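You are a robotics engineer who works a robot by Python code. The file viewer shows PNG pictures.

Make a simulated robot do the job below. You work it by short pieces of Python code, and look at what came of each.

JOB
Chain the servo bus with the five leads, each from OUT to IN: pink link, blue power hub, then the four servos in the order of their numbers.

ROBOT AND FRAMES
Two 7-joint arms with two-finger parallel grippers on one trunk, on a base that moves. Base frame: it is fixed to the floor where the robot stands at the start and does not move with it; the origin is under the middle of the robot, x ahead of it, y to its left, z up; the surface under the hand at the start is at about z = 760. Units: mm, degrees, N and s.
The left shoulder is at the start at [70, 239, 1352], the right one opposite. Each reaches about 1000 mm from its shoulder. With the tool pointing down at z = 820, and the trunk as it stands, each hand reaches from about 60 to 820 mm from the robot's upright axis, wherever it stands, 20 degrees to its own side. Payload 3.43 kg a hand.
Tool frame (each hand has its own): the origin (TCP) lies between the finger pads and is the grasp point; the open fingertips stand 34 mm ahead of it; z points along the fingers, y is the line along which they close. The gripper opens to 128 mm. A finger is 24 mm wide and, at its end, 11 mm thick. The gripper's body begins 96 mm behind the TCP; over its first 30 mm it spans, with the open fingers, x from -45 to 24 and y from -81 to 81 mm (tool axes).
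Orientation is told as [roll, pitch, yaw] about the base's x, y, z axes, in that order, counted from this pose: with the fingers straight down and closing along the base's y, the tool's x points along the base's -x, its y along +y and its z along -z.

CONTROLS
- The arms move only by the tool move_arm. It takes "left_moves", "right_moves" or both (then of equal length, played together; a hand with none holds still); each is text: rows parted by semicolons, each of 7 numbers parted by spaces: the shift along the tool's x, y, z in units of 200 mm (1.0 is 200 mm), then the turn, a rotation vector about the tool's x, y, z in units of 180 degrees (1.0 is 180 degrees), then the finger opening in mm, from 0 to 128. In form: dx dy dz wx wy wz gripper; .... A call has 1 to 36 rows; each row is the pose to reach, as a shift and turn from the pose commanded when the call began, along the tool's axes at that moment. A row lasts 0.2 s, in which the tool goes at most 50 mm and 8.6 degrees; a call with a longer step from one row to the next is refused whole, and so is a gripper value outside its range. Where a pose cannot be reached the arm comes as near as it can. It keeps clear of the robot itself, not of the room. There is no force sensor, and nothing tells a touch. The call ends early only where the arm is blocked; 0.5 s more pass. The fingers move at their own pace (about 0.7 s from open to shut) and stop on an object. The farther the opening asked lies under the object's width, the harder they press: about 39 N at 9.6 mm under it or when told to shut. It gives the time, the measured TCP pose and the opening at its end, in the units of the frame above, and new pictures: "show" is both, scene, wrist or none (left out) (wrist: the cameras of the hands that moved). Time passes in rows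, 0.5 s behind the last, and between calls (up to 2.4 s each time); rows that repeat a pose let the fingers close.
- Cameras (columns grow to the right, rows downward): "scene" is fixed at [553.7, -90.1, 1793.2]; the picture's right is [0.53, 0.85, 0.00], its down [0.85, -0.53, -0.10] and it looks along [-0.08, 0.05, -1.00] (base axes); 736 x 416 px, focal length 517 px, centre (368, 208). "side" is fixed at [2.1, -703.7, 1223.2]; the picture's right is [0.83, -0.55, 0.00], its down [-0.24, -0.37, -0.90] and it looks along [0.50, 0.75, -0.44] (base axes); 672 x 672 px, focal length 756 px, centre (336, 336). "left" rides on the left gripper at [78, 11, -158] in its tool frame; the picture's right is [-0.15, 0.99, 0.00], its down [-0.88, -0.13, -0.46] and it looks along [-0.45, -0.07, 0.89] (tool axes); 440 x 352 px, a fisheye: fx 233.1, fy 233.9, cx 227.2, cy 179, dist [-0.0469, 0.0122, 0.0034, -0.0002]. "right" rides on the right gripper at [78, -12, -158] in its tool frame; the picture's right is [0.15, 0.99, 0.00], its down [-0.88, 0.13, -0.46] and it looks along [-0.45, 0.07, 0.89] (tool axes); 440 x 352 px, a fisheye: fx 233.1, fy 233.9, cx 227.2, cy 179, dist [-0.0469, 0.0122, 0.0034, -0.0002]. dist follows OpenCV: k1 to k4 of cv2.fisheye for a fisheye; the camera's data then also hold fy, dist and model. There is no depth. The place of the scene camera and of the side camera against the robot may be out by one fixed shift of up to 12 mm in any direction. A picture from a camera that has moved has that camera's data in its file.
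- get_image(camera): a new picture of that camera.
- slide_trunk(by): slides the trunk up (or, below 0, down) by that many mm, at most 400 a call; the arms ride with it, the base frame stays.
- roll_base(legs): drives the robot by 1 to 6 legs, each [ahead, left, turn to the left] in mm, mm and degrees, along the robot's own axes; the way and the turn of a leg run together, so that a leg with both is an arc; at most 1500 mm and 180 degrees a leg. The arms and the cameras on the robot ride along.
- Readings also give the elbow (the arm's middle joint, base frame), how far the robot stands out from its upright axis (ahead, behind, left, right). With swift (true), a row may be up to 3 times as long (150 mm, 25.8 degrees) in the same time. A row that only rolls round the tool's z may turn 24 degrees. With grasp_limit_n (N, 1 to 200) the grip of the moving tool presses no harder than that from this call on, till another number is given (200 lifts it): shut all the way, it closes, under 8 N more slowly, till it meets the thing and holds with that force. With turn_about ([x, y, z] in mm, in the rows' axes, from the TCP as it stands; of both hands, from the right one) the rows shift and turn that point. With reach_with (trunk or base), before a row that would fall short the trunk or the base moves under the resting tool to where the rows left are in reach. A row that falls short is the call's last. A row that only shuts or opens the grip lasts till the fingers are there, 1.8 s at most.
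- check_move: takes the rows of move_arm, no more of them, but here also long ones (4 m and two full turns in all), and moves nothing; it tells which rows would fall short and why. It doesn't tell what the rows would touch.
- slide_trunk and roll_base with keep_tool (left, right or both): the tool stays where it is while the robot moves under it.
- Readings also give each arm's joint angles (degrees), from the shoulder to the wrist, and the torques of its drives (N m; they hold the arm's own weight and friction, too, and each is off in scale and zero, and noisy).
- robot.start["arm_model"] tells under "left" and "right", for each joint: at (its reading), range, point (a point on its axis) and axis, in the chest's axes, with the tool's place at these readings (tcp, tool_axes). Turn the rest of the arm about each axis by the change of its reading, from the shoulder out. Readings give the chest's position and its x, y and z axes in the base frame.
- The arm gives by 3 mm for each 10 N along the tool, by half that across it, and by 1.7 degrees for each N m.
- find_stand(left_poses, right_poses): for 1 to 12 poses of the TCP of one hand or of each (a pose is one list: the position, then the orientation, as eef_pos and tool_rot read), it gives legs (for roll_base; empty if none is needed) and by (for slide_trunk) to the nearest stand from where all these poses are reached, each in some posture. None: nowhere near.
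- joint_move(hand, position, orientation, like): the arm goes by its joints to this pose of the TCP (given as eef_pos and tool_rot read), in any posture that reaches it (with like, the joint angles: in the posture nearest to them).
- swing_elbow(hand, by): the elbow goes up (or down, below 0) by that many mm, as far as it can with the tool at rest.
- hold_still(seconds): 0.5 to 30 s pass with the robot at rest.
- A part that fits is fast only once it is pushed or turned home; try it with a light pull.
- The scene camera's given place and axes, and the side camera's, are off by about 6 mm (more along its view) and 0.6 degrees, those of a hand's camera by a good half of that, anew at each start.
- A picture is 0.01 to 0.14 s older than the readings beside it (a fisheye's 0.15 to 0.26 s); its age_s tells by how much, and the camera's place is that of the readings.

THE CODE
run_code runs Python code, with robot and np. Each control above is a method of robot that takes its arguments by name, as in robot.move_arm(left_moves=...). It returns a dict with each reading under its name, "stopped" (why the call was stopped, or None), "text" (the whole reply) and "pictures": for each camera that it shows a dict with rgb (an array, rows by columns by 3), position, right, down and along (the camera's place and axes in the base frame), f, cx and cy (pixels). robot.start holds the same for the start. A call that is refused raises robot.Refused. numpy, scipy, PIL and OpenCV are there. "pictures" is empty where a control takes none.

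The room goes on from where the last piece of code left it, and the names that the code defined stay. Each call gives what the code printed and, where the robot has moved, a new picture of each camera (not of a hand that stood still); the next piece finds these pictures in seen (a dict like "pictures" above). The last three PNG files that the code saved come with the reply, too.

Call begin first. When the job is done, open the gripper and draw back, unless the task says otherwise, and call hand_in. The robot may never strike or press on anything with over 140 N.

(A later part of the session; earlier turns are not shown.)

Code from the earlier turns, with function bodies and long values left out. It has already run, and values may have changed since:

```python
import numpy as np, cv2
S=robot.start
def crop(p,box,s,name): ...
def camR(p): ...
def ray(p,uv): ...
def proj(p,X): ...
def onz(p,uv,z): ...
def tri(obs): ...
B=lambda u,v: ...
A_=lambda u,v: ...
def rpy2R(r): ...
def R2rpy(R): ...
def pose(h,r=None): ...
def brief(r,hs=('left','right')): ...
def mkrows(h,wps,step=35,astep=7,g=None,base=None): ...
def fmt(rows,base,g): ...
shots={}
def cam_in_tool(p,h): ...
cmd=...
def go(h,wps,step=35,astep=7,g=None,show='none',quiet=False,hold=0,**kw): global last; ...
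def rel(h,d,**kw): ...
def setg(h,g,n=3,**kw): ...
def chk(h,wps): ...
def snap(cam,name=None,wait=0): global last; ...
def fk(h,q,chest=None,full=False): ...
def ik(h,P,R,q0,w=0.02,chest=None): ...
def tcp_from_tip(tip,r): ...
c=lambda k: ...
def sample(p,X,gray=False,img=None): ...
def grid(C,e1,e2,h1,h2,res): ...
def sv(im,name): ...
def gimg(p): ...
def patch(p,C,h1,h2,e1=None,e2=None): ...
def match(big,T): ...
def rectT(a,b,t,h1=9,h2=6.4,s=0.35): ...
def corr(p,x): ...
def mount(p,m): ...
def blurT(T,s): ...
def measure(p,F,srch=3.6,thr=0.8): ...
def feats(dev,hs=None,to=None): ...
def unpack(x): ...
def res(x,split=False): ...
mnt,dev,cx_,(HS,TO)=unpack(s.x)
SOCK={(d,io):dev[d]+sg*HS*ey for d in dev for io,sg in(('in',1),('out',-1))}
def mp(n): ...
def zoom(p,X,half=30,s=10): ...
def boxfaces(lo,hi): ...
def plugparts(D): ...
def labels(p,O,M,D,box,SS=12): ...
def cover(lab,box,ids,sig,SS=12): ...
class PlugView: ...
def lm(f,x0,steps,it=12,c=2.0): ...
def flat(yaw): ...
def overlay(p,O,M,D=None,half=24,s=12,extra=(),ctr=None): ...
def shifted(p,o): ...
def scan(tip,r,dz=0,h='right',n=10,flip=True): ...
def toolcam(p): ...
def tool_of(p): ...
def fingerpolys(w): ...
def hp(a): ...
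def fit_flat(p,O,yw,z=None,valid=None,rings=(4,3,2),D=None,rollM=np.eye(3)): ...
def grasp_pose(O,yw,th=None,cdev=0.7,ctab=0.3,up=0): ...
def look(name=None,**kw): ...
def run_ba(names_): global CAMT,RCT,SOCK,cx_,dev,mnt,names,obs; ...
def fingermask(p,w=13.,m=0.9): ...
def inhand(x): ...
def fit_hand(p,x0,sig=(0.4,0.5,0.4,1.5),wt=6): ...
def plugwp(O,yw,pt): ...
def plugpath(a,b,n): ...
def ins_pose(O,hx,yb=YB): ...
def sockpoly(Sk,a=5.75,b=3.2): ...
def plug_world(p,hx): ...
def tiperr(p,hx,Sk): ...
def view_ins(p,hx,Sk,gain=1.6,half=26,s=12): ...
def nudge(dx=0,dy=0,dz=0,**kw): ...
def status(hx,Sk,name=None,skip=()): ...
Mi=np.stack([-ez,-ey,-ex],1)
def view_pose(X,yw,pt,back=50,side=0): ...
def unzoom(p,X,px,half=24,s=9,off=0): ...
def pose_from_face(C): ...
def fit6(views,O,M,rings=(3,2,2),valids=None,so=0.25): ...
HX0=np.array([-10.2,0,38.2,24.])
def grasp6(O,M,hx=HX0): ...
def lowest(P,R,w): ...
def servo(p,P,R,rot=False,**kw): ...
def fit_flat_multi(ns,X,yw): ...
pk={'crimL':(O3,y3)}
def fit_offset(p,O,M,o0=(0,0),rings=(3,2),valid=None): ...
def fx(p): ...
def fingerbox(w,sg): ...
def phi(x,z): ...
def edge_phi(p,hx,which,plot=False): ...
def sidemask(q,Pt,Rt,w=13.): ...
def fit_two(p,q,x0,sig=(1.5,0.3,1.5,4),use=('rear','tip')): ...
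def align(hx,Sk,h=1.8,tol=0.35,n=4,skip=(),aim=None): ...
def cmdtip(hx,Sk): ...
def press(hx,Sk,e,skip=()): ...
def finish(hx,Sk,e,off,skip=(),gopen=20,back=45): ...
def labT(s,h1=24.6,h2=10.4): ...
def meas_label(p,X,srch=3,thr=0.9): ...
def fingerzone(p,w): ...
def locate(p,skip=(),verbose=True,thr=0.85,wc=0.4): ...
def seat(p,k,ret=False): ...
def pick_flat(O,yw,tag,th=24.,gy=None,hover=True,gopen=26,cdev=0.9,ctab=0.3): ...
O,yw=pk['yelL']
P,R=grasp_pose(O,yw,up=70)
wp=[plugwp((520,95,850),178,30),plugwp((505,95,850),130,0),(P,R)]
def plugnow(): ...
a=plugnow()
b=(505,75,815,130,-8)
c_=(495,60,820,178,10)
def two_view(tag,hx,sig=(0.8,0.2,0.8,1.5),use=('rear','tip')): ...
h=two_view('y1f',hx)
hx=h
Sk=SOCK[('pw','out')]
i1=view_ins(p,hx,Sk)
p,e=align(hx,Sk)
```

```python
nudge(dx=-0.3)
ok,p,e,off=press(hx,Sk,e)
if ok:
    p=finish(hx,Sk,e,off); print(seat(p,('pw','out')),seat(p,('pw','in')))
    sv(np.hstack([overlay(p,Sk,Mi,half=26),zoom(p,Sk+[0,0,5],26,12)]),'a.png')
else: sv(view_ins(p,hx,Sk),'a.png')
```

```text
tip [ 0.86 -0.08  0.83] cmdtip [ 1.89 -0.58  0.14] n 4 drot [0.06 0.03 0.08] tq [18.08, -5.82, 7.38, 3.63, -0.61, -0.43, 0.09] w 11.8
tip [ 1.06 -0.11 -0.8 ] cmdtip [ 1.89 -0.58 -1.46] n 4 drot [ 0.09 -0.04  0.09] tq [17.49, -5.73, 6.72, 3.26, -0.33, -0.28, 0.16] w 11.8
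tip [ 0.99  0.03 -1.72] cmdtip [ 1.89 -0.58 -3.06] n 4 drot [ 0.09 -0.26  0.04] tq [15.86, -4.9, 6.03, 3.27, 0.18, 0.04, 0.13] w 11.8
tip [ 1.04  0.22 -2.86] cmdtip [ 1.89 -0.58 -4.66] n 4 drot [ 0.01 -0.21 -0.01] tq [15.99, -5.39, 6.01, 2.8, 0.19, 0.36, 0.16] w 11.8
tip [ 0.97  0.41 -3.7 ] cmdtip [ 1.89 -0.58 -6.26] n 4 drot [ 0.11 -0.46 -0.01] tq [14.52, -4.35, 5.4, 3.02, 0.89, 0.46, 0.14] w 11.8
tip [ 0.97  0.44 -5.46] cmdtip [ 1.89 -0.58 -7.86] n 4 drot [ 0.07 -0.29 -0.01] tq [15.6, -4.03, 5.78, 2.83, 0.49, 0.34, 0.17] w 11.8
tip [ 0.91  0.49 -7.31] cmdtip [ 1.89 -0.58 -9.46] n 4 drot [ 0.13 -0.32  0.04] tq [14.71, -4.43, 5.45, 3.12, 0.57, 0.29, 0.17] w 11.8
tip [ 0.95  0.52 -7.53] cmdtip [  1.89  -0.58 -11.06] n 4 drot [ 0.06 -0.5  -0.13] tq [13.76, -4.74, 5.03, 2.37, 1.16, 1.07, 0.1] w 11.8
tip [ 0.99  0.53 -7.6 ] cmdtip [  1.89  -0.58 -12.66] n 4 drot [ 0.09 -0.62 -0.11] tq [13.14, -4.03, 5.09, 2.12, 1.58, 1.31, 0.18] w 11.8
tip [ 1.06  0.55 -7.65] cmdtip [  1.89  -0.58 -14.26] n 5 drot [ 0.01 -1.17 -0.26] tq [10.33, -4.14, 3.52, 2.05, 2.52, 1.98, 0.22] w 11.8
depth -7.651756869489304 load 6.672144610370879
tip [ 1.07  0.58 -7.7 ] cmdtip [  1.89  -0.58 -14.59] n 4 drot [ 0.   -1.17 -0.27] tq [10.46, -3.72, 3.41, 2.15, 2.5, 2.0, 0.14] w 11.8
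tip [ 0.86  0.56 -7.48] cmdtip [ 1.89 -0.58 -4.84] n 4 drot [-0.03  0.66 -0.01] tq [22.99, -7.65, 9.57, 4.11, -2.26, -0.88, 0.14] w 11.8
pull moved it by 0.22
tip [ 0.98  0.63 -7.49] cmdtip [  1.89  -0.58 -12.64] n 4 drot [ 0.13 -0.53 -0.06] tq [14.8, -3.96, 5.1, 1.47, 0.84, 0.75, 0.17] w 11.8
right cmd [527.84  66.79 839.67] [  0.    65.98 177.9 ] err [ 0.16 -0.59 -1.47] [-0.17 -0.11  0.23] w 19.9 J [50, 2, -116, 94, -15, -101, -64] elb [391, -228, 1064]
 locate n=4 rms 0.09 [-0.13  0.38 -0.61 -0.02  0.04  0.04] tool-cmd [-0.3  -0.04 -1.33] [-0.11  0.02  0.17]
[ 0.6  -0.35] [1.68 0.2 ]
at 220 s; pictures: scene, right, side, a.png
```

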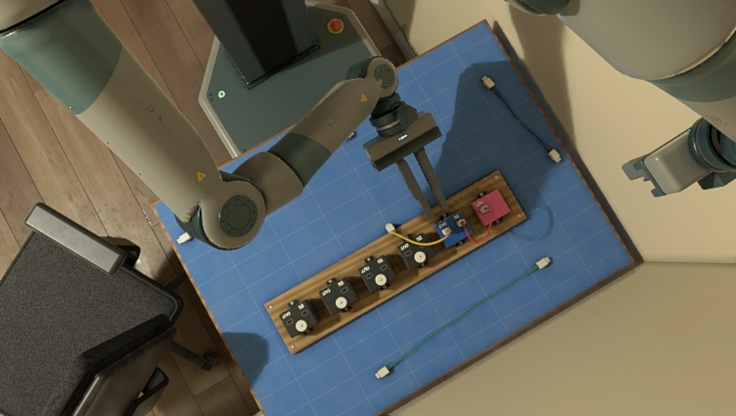

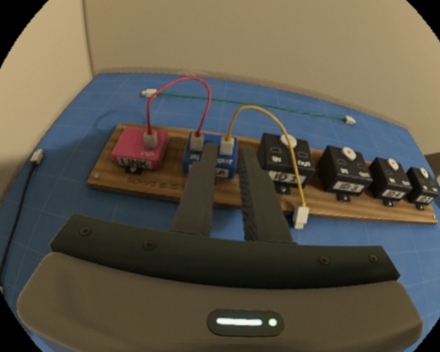

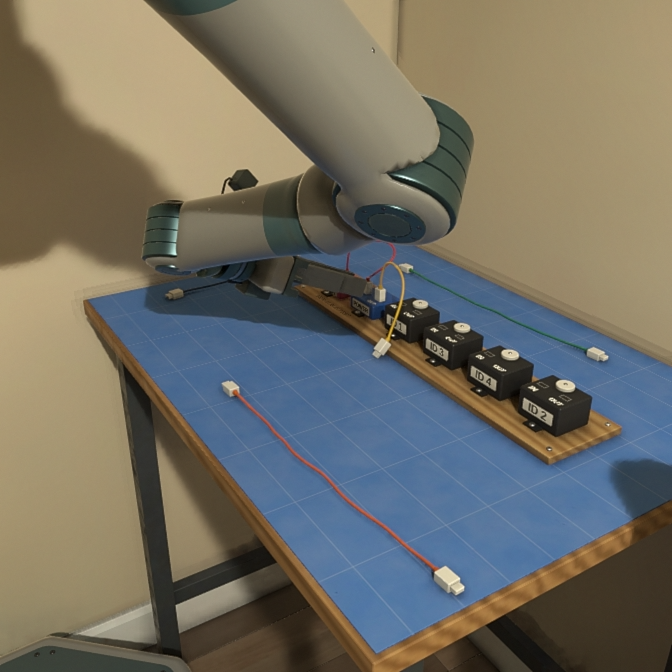

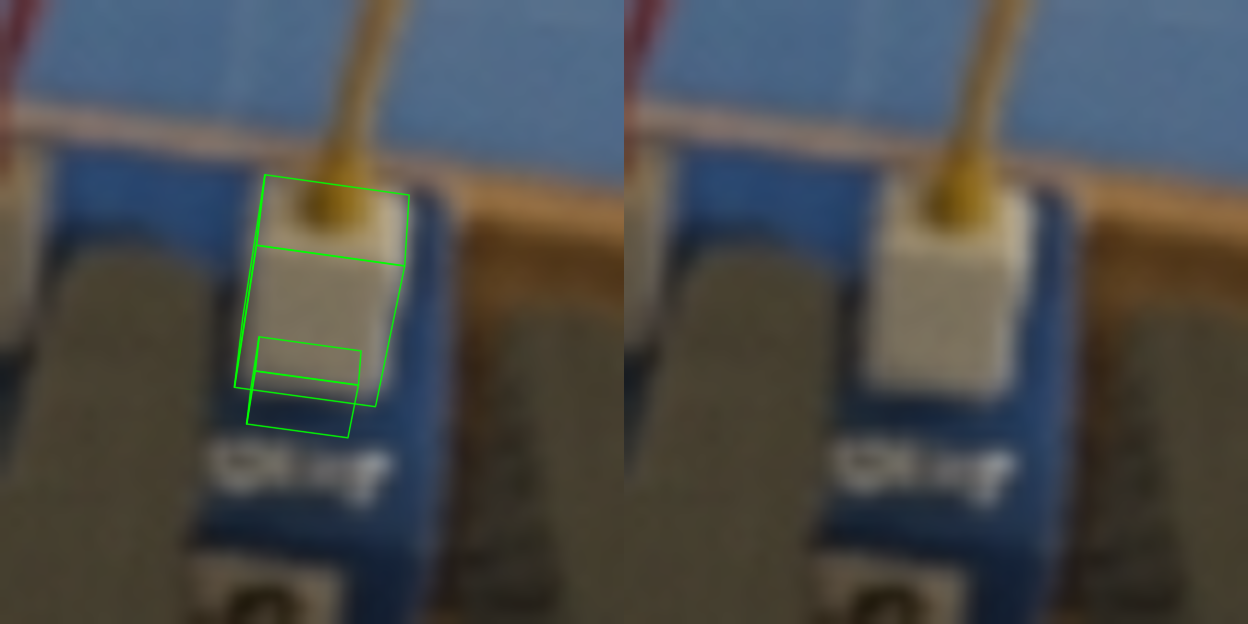

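```python
V=[p]; q=fx(snap('side'))
X,e_=tri([(p,np.array([302,215.])),(q,np.array([382,347.]))]); print(X,e_)
setg('right',60,1,quiet=True)
for i,(yw,pt) in enumerate([(178,45),(145,35),(205,25)]):
    P,R=view_pose(X,yw,pt,55)
    go('right',[(P,R)]); V.append(look('u%d'%i))
def frame(a,w):
    a=np.array(a,float); a/=np.linalg.norm(a); w=np.array(w,float); w-=a*(w@a); w/=np.linalg.norm(w); return np.stack([a,w,np.cross(a,w)],1)
Mg=frame([-0.8,0.05,-0.55],[0,-1,0]); Og=X+6*Mg[:,0]
O2,M2,offs=fit6(V+[q],Og,Mg,rings=(4,3,2,2))
sv(np.hstack([overlay(shifted(p,o),O2,M2,half=19,s=10) for p,o in zip(V+[q],offs)]),'a.png')
```

```text
[536.83 -23.17 772.84] [array([ 0.09, -0.01]), array([-0.01, -0.  ])]
right cmd [482.58 -18.24 838.77] [  0.  45. 178.] err [-0.98  0.74  0.03] [ 0.14 -0.    0.24] w 59.8 J [52, 16, -111, 114, 1, -97, -68] elb [396, -330, 1090]
 locate n=9 rms 0.09 [-0.8   0.15  0.04  0.05  0.04  0.07] tool-cmd [-2.38  0.07  0.29] [0.09 0.04 0.15]
right cmd [504.08   3.47 847.21] [  0.  35. 145.] err [-0.88  0.93 -1.41] [0.1  0.29 0.04] w 59.8 J [47, 7, -92, 100, 18, -112, -58] elb [381, -256, 1059]
 locate n=8 rms 0.09 [-0.87  0.4  -0.07  0.04  0.04 -0.01] tool-cmd [-2.03  0.98 -1.08] [0.06 0.19 0.09]
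right cmd [509.67 -32.49 853.4 ] [   0.   25. -155.] err [-0.47 -1.01 -0.8 ] [ 0.04 -0.09  0.1 ] w 59.8 J [61, 26, -103, 114, 30, -71, -104] elb [415, -402, 1155]
 locate n=10 rms 0.11 [-0.41  0.54 -0.09  0.05  0.01 -0.03] tool-cmd [-0.8  -0.28 -0.18] [ 0.02  0.01 -0.09]
fit6 [532.22 -20.96 766.89] a [-0.72  0.03 -0.7 ] w [ 0.   -1.   -0.05] t [-0.7  -0.04  0.72] rms 0.85 [ 0.17  0.15 -0.12  0.03  0.06 -0.11 -0.01 -0.04 -0.05  0.08]
at 227 s; pictures: scene, right, side, a.png
```

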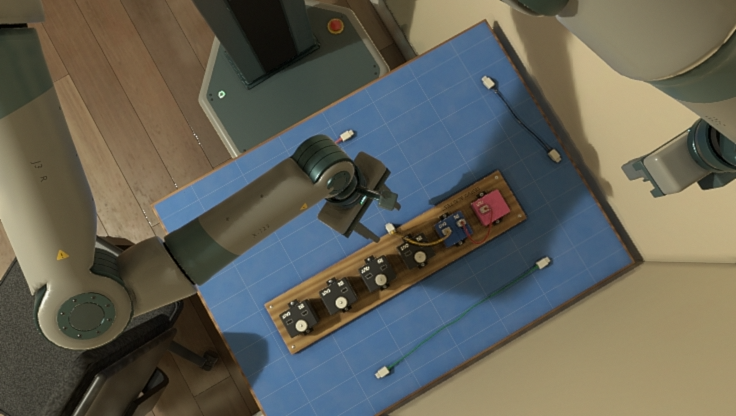

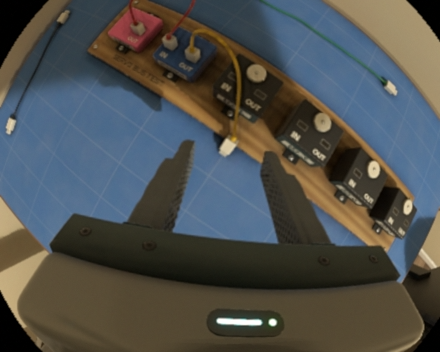

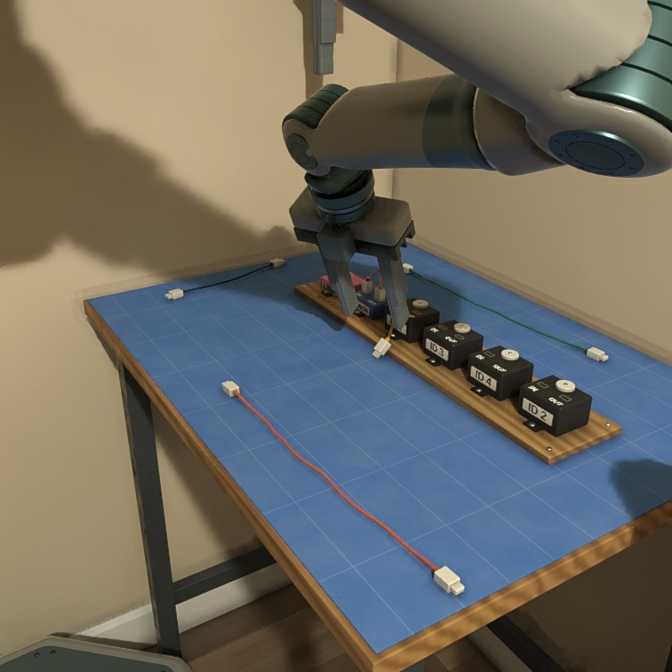

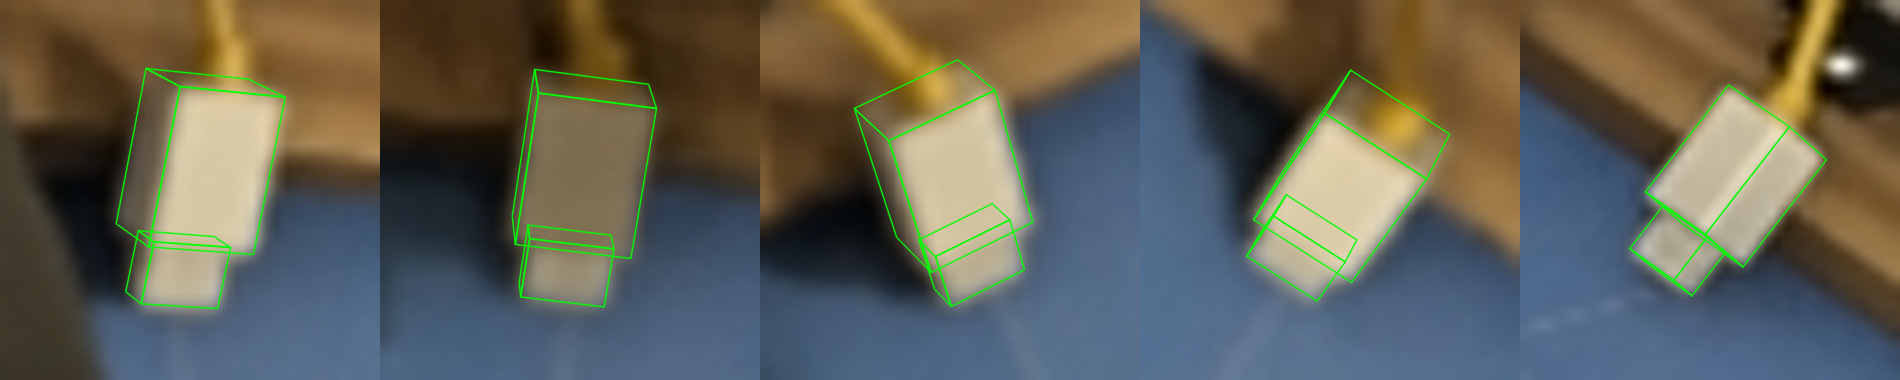

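```python
def pick6(O,M,tag,V,hx0=HX0,gopen=24,lift=(-3,0,25)):
    P,R=grasp6(O,M,hx0); print(R2rpy(R),lowest(P,R,gopen)[:,2])
    go('right',[(P-55*R[:,2],R),(P-20*R[:,2],R)],g=gopen+2,step=15)
    p=look(tag+'a'); O,M,offs=fit6(V+[p],O,M,rings=(2,))
    if np.abs(offs[-1]).max()>0.8: sv(overlay(p,O,M),'a.png'); raise RuntimeError('moved')
    P,R=grasp6(O,M,hx0); servo(p,P,R,step=6,g=gopen-2)
    p=look(tag+'b'); Pt,Rt=tool_of(p); print('target-tool',P-Pt)
    i1=overlay(p,O,M,half=24,extra=[Pt+np.array(F)@Rt.T for F in fingerpolys(gopen)])
    if np.linalg.norm(P-Pt)>3: sv(i1,'a.png'); raise RuntimeError('off')
    servo(p,P,R,g=17,hold=2,quiet=True); setg('right',0,4)
    p=look(tag+'c'); Pt,Rt=tool_of(p); Oh=Rt.T@(O-Pt); Oh[1]=-0.05
    i2=overlay(p,O,M,half=24,extra=[Pt+np.array(F)@Rt.T for F in fingerpolys(13)])
    sv(np.clip(np.hstack([i1,i2])*1.5,0,255),'b.png')
    rel('right',lift,step=8,quiet=True); return np.r_[Oh,hx0[3]]
hx=pick6(O2,M2,'y2',V); print(hx)
go('right',[plugwp((505,-10,810),178,10)],step=10,astep=5)
h=two_view('y2f',hx,sig=(1.5,0.2,1.5,4))
```

```text
[ -3.    20.12 179.11] [771.34 769.08 779.6  777.34]
right cmd [521.76 -23.85 824.98] [ -3.    20.12 179.11] err [ 0.24 -0.15 -0.08] [ 0.    0.12 -0.11] w 25.7 J [56, 21, -97, 106, 33, -79, -86] elb [408, -365, 1119]
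 locate n=12 rms 0.07 [-0.95  0.19 -0.37  0.04  0.03 -0.05] tool-cmd [-1.07  0.28 -1.03] [ 0.01  0.04 -0.12]
fit6 [532.34 -20.96 766.66] a [-0.72  0.03 -0.7 ] w [ 0.01 -1.   -0.05] t [-0.7  -0.04  0.71] rms 0.81 [ 0.24  0.1  -0.08  0.    0.11 -0.07 -0.02 -0.   -0.15 -0.1 ]
right cmd [529.7  -23.19 807.  ] [ -3.    20.32 179.33] err [-0.2   1.39 -0.4 ] [ 0.19  0.32 -0.26] w 21.6 J [55, 20, -97, 102, 32, -77, -88] elb [404, -360, 1110]
 locate n=12 rms 0.08 [-0.72  0.42 -0.61  0.02  0.02 -0.15] tool-cmd [-0.94  0.97 -0.79] [ 0.07  0.2  -0.31]
target-tool [-0.13 -0.7  -0.23]
right cmd [529.58 -23.89 806.77] [ -3.    20.32 179.33] err [-0.68 -0.41 -1.47] [-0.09  0.12  0.04] w 11.7 J [55, 21, -98, 102, 32, -76, -88] elb [404, -359, 1112]
 locate n=12 rms 0.08 [-0.56  1.07 -0.99 -0.02  0.02  0.04] tool-cmd [-0.88  0.6  -1.75] [-0.07  0.09  0.06]
[-9.87 -0.05 37.32 24.  ]
right cmd [508.24 -10.16 848.47] [  0.  10. 178.] err [-1.84 -0.64  0.73] [-0.1   0.1   0.28] w 11.7 J [58, 18, -94, 104, 47, -85, -89] elb [426, -342, 1132]
 locate n=10 rms 0.07 [-0.94  0.26 -0.35  0.03  0.05  0.05] tool-cmd [-1.8   0.16 -0.28] [-0.    0.07  0.21]
fit_two [-9.55 -0.07 35.17 25.88  0.   -0.06] edges {'rear': array([-19.63, -19.57,  64.44]), 'tip': array([-25.55, -25.49,  77.6 ])} [ 0.45 -0.36  0.22 -0.11 -1.43  0.47  0.01 -0.31]
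at 237 s; pictures: scene, right, side, b.png, a.png
```

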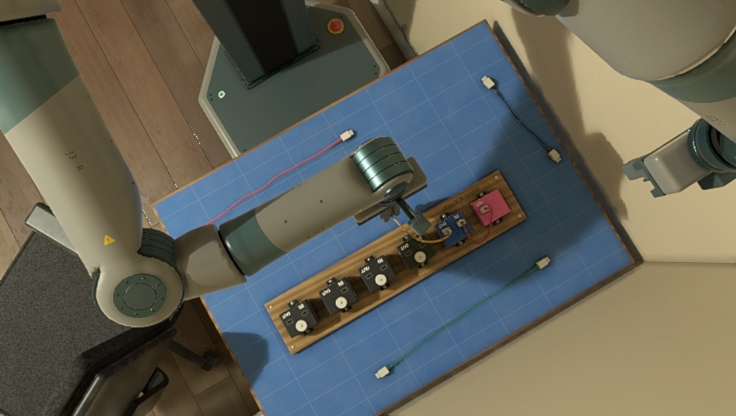

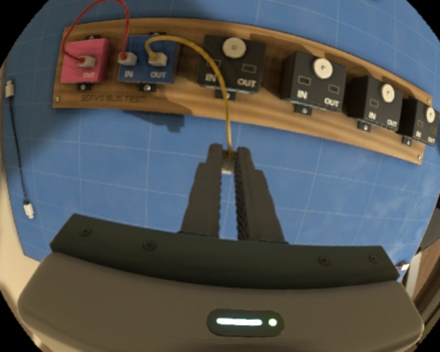

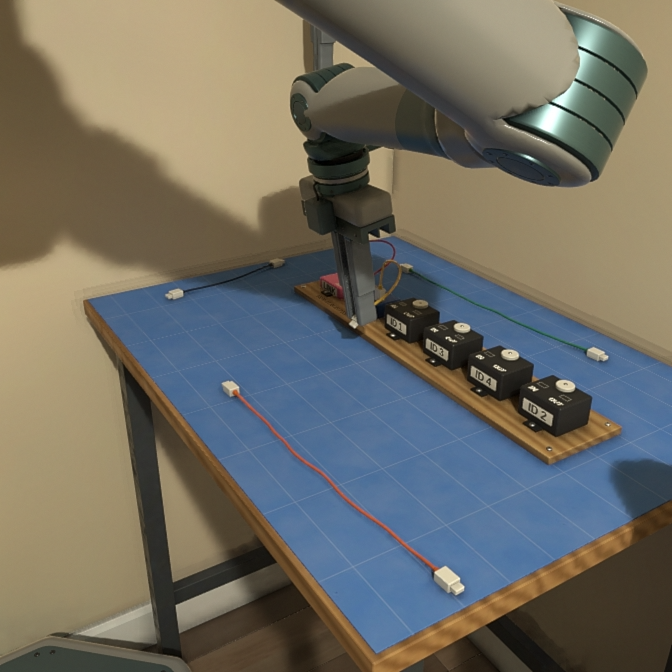

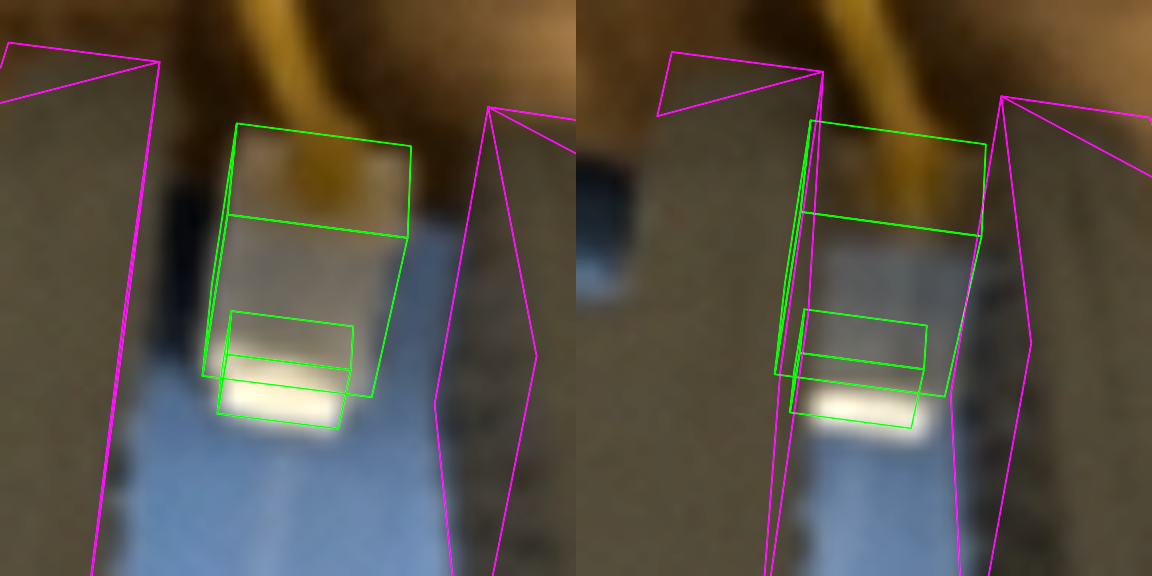

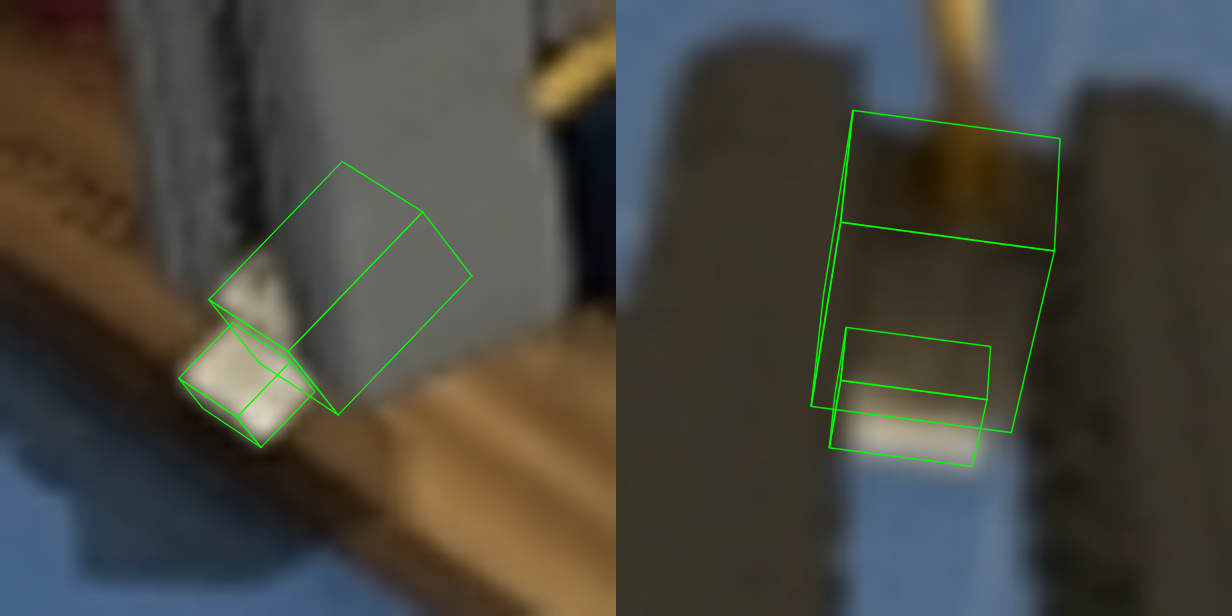

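```python
hx=h; Sk=SOCK[('1','in')]; AIM=np.array([0.8,0.4])
go('right',plugpath(plugnow(),(555,8,838,177.9,90-hx[3]),4)+[ins_pose(Sk+[0,0,7+14],hx)],step=15,astep=6)
p,e=status(hx,Sk); i1=view_ins(p,hx,Sk)
p,e=align(hx,Sk)
sv(np.hstack([i1,view_ins(p,hx,Sk),overlay(fx(snap('side')),*plug_world(p,hx),half=26,extra=[sockpoly(Sk)])]),'a.png')
```

```text
right cmd [568.56  12.74 851.68] [  0.    64.12 177.9 ] err [-0.86  1.46 -0.58] [-0.04  0.12 -0.19] w 11.5 J [54, 10, -114, 99, -13, -96, -66] elb [405, -287, 1088]
tip [-0.41  1.31 13.28] cmdtip [ 0.  0. 14.] n 6 drot [-0.04  0.13 -0.23] tq [20.16, -2.87, 7.83, 3.54, -1.05, -0.52, 0.12] w 11.5
tip [-0.76  0.96 13.32] cmdtip [ 0.  0. 14.] n 6 drot [-0.04  0.12 -0.23] tq [19.76, -2.75, 7.95, 3.21, -1.0, -0.53, 0.13] w 11.5
tip [0.76 0.19 2.51] cmdtip [ 1.56 -0.56  2.48] n 6 drot [ 0.    0.19 -0.18] tq [19.85, -3.08, 8.0, 3.28, -1.08, -0.55, 0.15] w 11.5
at 243 s; pictures: scene, right, side, a.png
```

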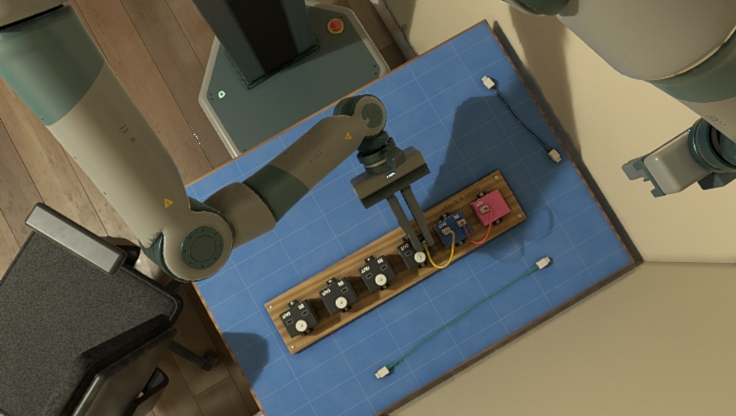

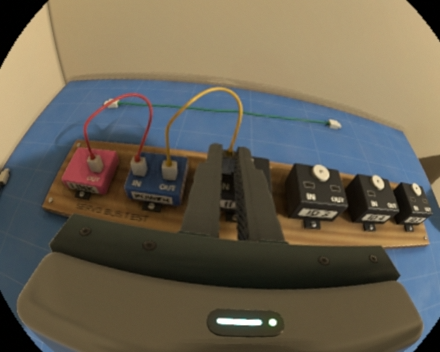

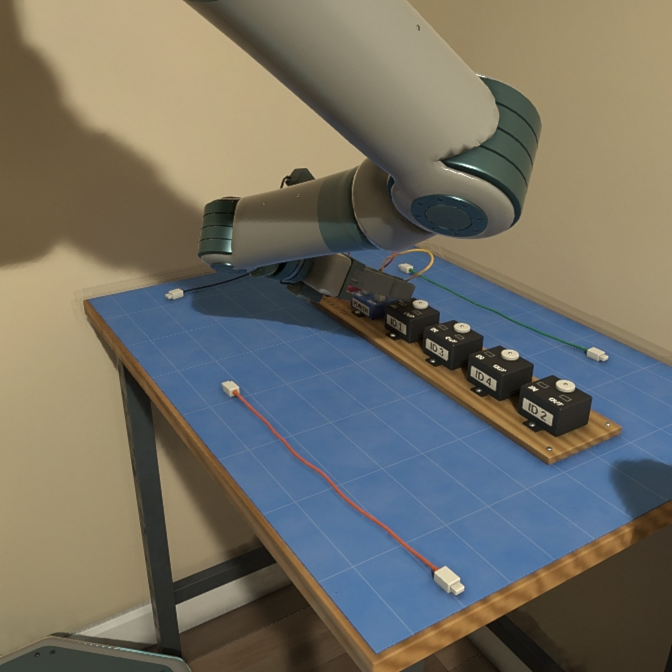

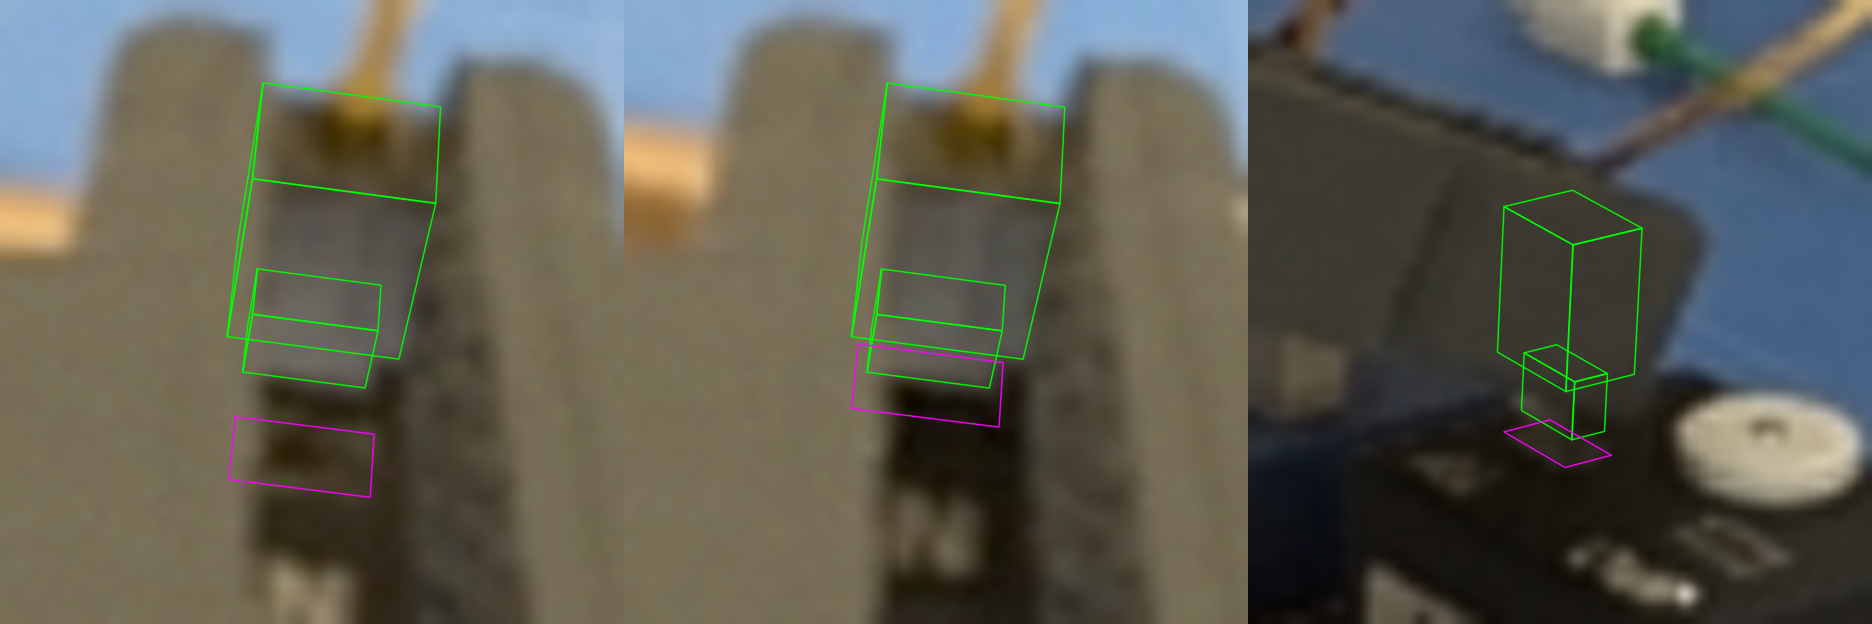

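```python
ok,p,e,off=press(hx,Sk,e)
sv(np.hstack([view_ins(p,hx,Sk),overlay(fx(snap('side')),*plug_world(p,hx),half=26,extra=[sockpoly(Sk)])]),'a.png')
```

```text
tip [0.87 0.83 0.53] cmdtip [ 1.56 -0.56  0.88] n 6 drot [-0.04  0.06 -0.2 ] tq [20.08, -3.48, 7.57, 3.36, -0.97, -0.5, 0.17] w 11.5
tip [ 0.84  0.67 -1.05] cmdtip [ 1.56 -0.56 -0.72] n 7 drot [-0.06  0.12 -0.27] tq [20.4, -3.03, 7.99, 2.56, -0.96, -0.28, 0.17] w 11.5
tip [ 0.89  0.75 -1.33] cmdtip [ 1.56 -0.56 -2.32] n 7 drot [-0.04  0.1  -0.27] tq [20.03, -2.75, 7.56, 2.83, -0.82, -0.3, 0.1] w 11.5
tip [ 0.84  0.86 -1.92] cmdtip [ 1.56 -0.56 -3.92] n 6 drot [ 0.01 -0.2  -0.21] tq [18.78, -2.48, 6.68, 1.99, -0.12, 0.16, 0.15] w 11.5
tip [ 0.9   0.82 -2.2 ] cmdtip [ 1.56 -0.56 -5.52] n 6 drot [ 0.03 -0.18 -0.19] tq [17.82, -1.7, 6.83, 1.91, -0.01, -0.04, 0.11] w 11.5
tip [ 0.94  0.54 -4.24] cmdtip [ 1.56 -0.56 -7.12] n 6 drot [-0.03 -0.34 -0.29] tq [17.03, -1.89, 5.91, 1.61, 0.46, 0.42, 0.11] w 11.5
tip [ 1.01  0.43 -6.16] cmdtip [ 1.56 -0.56 -8.72] n 7 drot [ 0.05 -0.29 -0.19] tq [16.85, -1.69, 6.22, 2.29, 0.42, 0.04, 0.15] w 11.5
tip [ 0.94  0.46 -6.12] cmdtip [  1.56  -0.56 -10.32] n 6 drot [ 0.06 -0.45 -0.15] tq [15.65, -1.67, 5.38, 1.54, 0.81, 0.22, 0.16] w 11.5
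tip [ 1.04  0.45 -6.12] cmdtip [  1.56  -0.56 -11.92] n 7 drot [ 0.03 -0.73 -0.19] tq [13.41, -1.11, 4.17, 1.36, 1.79, 0.84, 0.21] w 11.5
tip [ 1.05  0.43 -6.06] cmdtip [  1.56  -0.56 -13.52] n 7 drot [ 0.05 -1.1  -0.17] tq [10.89, -0.92, 2.94, 0.69, 2.64, 1.44, 0.21] w 11.5
depth -6.059045418689038 load 7.428910580191996
at 253 s; pictures: scene, right, side, a.png
```

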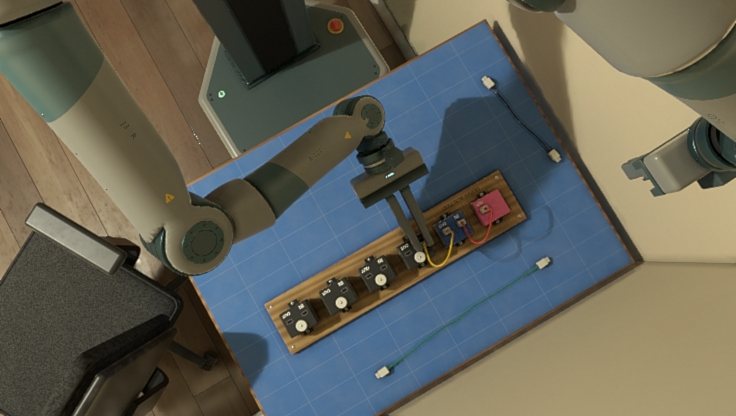

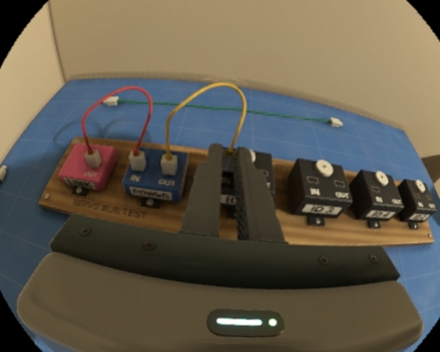

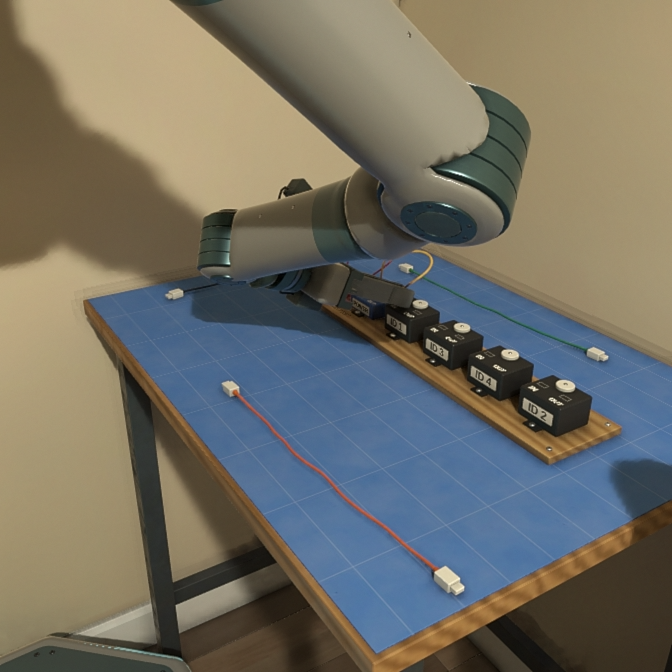

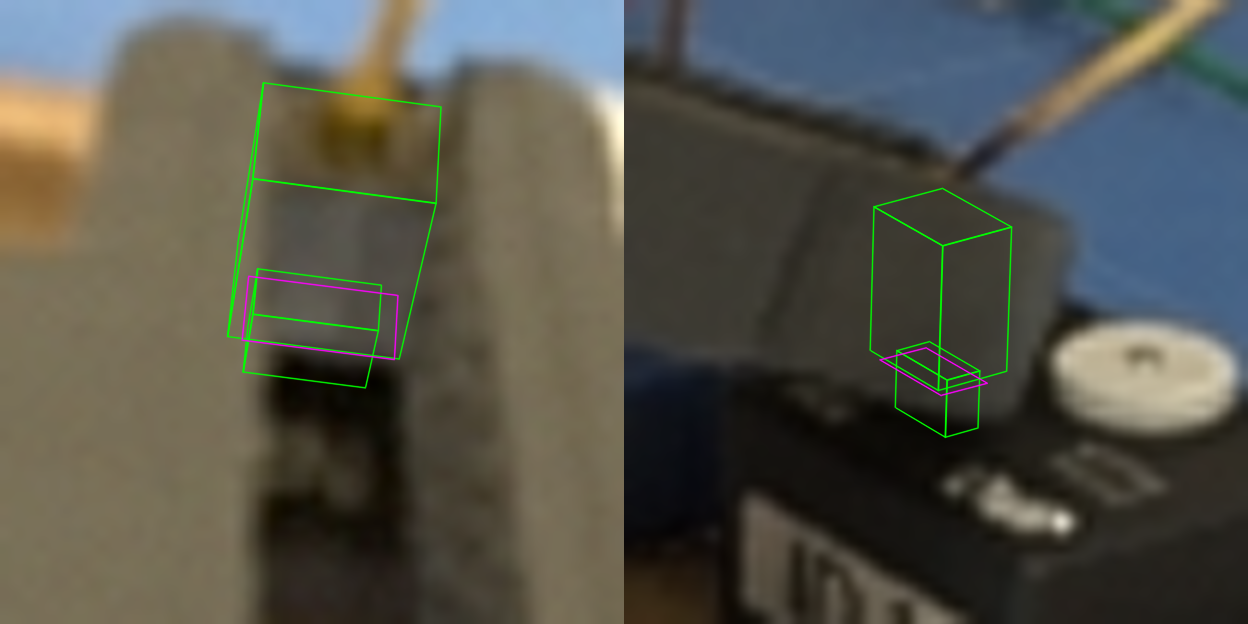

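```python
def regrip(hx,Sk,e,off,up=3.0):
    nudge(dz=(e[2]+off-0.5)-cmdtip(hx,Sk)[2]); p,e=status(hx,Sk); O,M=plug_world(p,hx)
    setg('right',17,3,quiet=True); nudge(dx=-0.5,dz=up+0.5); setg('right',0,4,quiet=True)
    p=look(verbose=False,wc=0); Pt,Rt=tool_of(p); h=np.r_[Rt.T@(O-Pt),hx[3]]; h[1]=hx[1]; print('new in-hand',h)
    p,e=status(h,Sk); return h,p,e
hx,p,e=regrip(hx,Sk,e,off)
ok,p,e,off=press(hx,Sk,e)
if ok:
    p=finish(hx,Sk,e,off); print(seat(p,('1','in')),seat(p,('pw','out')),seat(p,('pw','in')),seat(p,('link','out')))
    sv(np.hstack([overlay(p,Sk,Mi,half=26),zoom(p,Sk+[0,0,5],26,12)]),'a.png')
else: sv(view_ins(p,hx,Sk),'a.png')
```

```text
tip [ 0.89  0.49 -6.11] cmdtip [ 1.56 -0.56 -6.59] n 6 drot [ 0.03  0.01 -0.14] tq [19.37, -1.15, 6.98, 2.52, -0.37, -0.64, 0.12] w 11.5
new in-hand [-12.2   -0.07  36.25  25.88]
tip [ 0.9   0.19 -6.12] cmdtip [ 0.87 -0.56 -5.95] n 7 drot [ 0.1   0.02 -0.13] tq [18.87, -2.59, 6.96, 3.61, -0.63, -0.79, 0.13] w 11.5
tip [ 0.94  0.2  -6.15] cmdtip [ 0.87 -0.56 -7.55] n 7 drot [ 0.09 -0.13 -0.15] tq [17.54, -2.38, 6.38, 3.26, -0.06, -0.37, 0.12] w 11.5
tip [ 0.97  0.16 -6.66] cmdtip [ 0.87 -0.56 -9.15] n 7 drot [ 0.09 -0.36 -0.19] tq [15.75, -2.09, 5.77, 2.76, 0.57, 0.03, 0.13] w 11.5
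tip [ 1.05  0.09 -7.66] cmdtip [  0.87  -0.56 -10.75] n 7 drot [ 0.07 -0.48 -0.21] tq [14.91, -2.15, 5.17, 2.45, 0.95, 0.27, 0.16] w 11.5
tip [ 0.93  0.11 -7.71] cmdtip [  0.87  -0.56 -12.35] n 6 drot [ 0.05 -0.78 -0.22] tq [12.86, -1.73, 3.93, 2.12, 1.75, 0.71, 0.12] w 11.5
tip [ 0.95  0.13 -7.82] cmdtip [  0.87  -0.56 -13.95] n 6 drot [ 0.07 -1.07 -0.25] tq [10.57, -1.02, 2.87, 1.8, 2.65, 1.28, 0.2] w 11.5
depth -7.82347067574176 load 6.297709461804061
tip [ 0.99  0.14 -7.85] cmdtip [  0.87  -0.56 -14.65] n 6 drot [ 0.05 -1.06 -0.28] tq [10.74, -1.11, 2.81, 1.97, 2.59, 1.32, 0.2] w 11.5
tip [ 0.89 -0.03 -7.23] cmdtip [ 0.87 -0.56 -4.89] n 7 drot [ 0.07  0.57 -0.08] tq [22.22, -2.9, 8.7, 4.01, -1.95, -1.52, 0.11] w 11.5
pull moved it by 0.63
tip [ 0.91 -0.03 -7.68] cmdtip [  0.87  -0.56 -12.69] n 6 drot [ 0.09 -0.7  -0.24] tq [13.72, -1.81, 4.27, 2.13, 1.49, 0.7, 0.13] w 11.5
right cmd [529.14  13.62 855.8 ] [  0.    64.12 177.9 ] err [0.06 0.18 0.4 ] [ 0.    0.12 -0.3 ] w 19.9 J [52, 10, -115, 104, -15, -102, -66] elb [397, -285, 1077]
 locate n=4 rms 0.05 [-0.96  0.51 -0.03  0.07  0.04 -0.02] tool-cmd [-1.33  0.56 -0.  ] [ 0.06  0.12 -0.1 ]
[ 0.19 -0.1 ] [0.62 0.17] [1.09 0.07] [-0.15  0.36]
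at 272 s; pictures: scene, right, side, a.png
```

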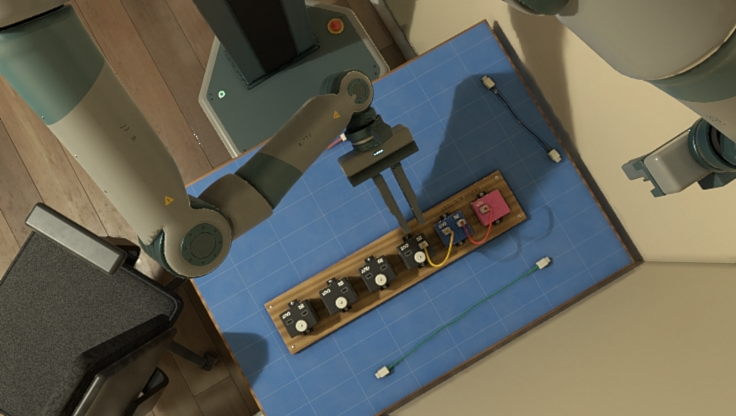

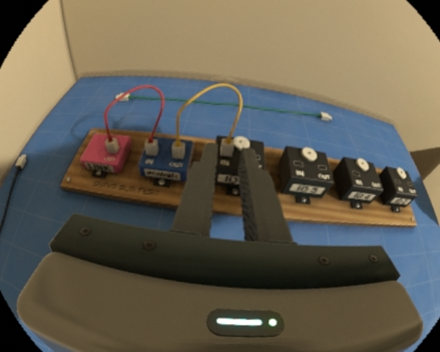

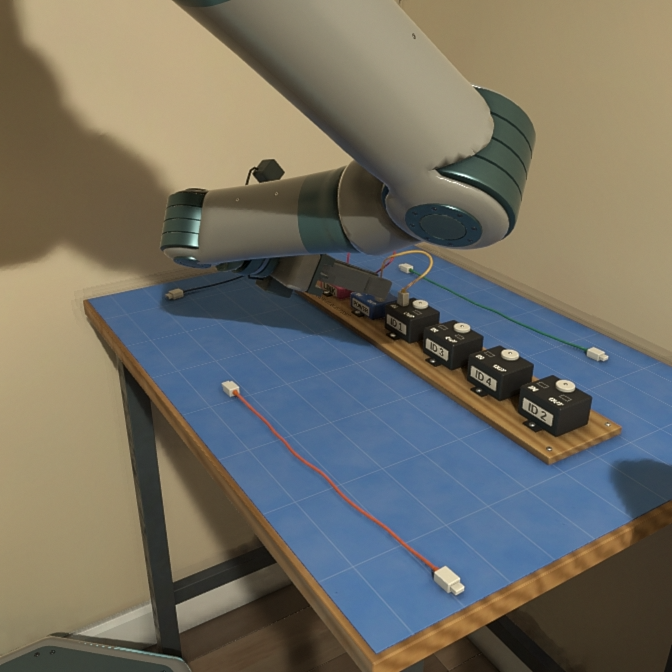

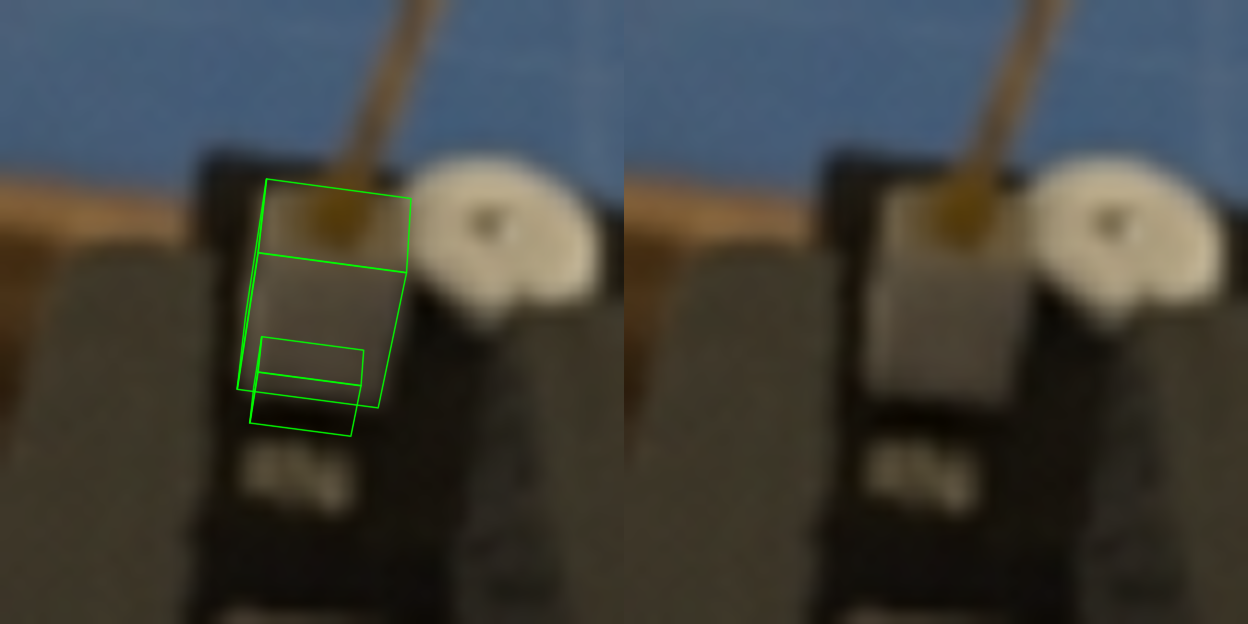

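```python
def finish(hx,Sk,e,off,skip=(),gopen=20,back=45):
    z0=e[2]; to=lambda l:nudge(dz=(z0+off+l)-cmdtip(hx,Sk)[2])
    to(1.7); p,e2=status(hx,Sk,skip=skip); print('pull moved it by %.2f'%(e2[2]-z0))
    to(-4); to(-7.5); p,e3=status(hx,Sk,skip=skip)
    to(-0.3); setg('right',gopen,3,quiet=True)
    P,R=cmd['right']; go('right',[(P+[0,0,2.5]-10*R[:,2],None),(P+[0,0,3.5]-back*R[:,2],None)],step=10)
    p=look(); return p
a1=cv2.resize(S['pictures']['right']['rgb'][:170,:150],None,fx=4,fy=4,interpolation=cv2.INTER_CUBIC)
a2=cv2.resize(shots['hi0']['rgb'][:170,:150],None,fx=4,fy=4,interpolation=cv2.INTER_CUBIC)
s_=snap('scene'); a3=cv2.resize(s_['rgb'][190:416,:226],(680,680),interpolation=cv2.INTER_CUBIC)
sv(255*(np.hstack([a1,a2,a3])/255.)**0.6,'a.png')
```

```text
at 272 s; pictures: a.png
```

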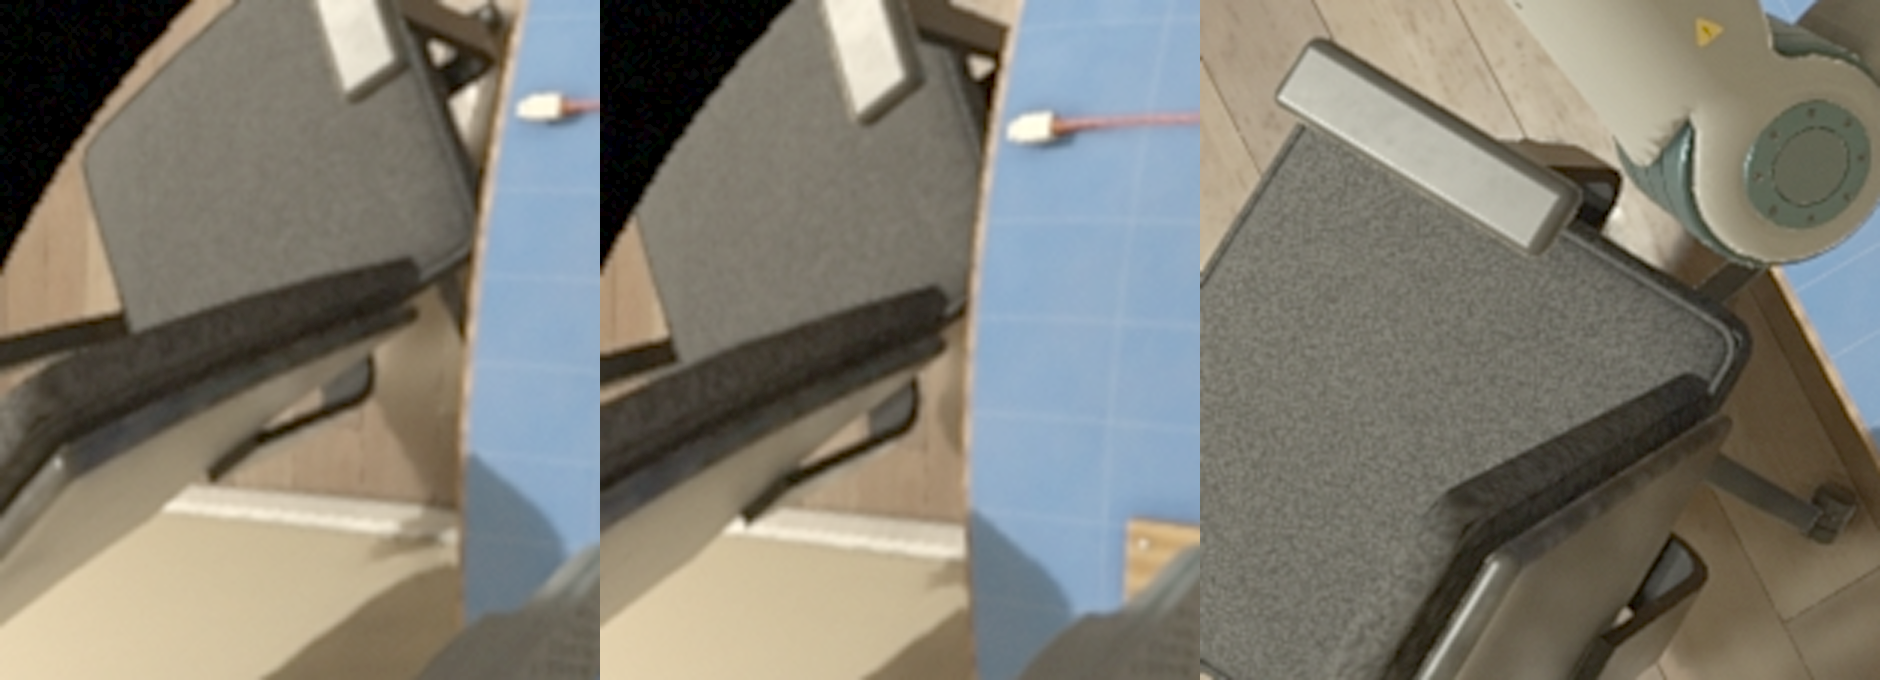

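```python
pr=mount(S['pictures']['right'],mnt); ps_=fx(s_)
sc_=lambda u,v:np.array([(u-1200)/3.009,190+v/3.009])
for n,a,b in[('back top near',(60,460),(1495,562)),('back bottom near',(412,315),(1727,425)),('arm rear',(350,98),(1535,252))]:
    print(n,*tri([(pr,np.array(a)/4.),(ps_,sc_(*b))]))
print(onz(ps_,sc_(1425,678),1030),onz(ps_,sc_(1435,505),1030))
```

```text
back top near [ 496.08 -548.92  948.44] [array([0.1 , 0.31]), array([-0.35, -0.26])]
back bottom near [ 469.92 -558.58  563.06] [array([-0.06,  0.21]), array([-0.09, -0.29])]
arm rear [ 298.13 -579.03  655.49] [array([-0.19,  0.01]), array([ 0.23, -0.12])]
[ 532.26 -557.58 1030.  ] [ 465.05 -515.18 1030.  ]
at 272 s; pictures: none, as the robot has not moved
```

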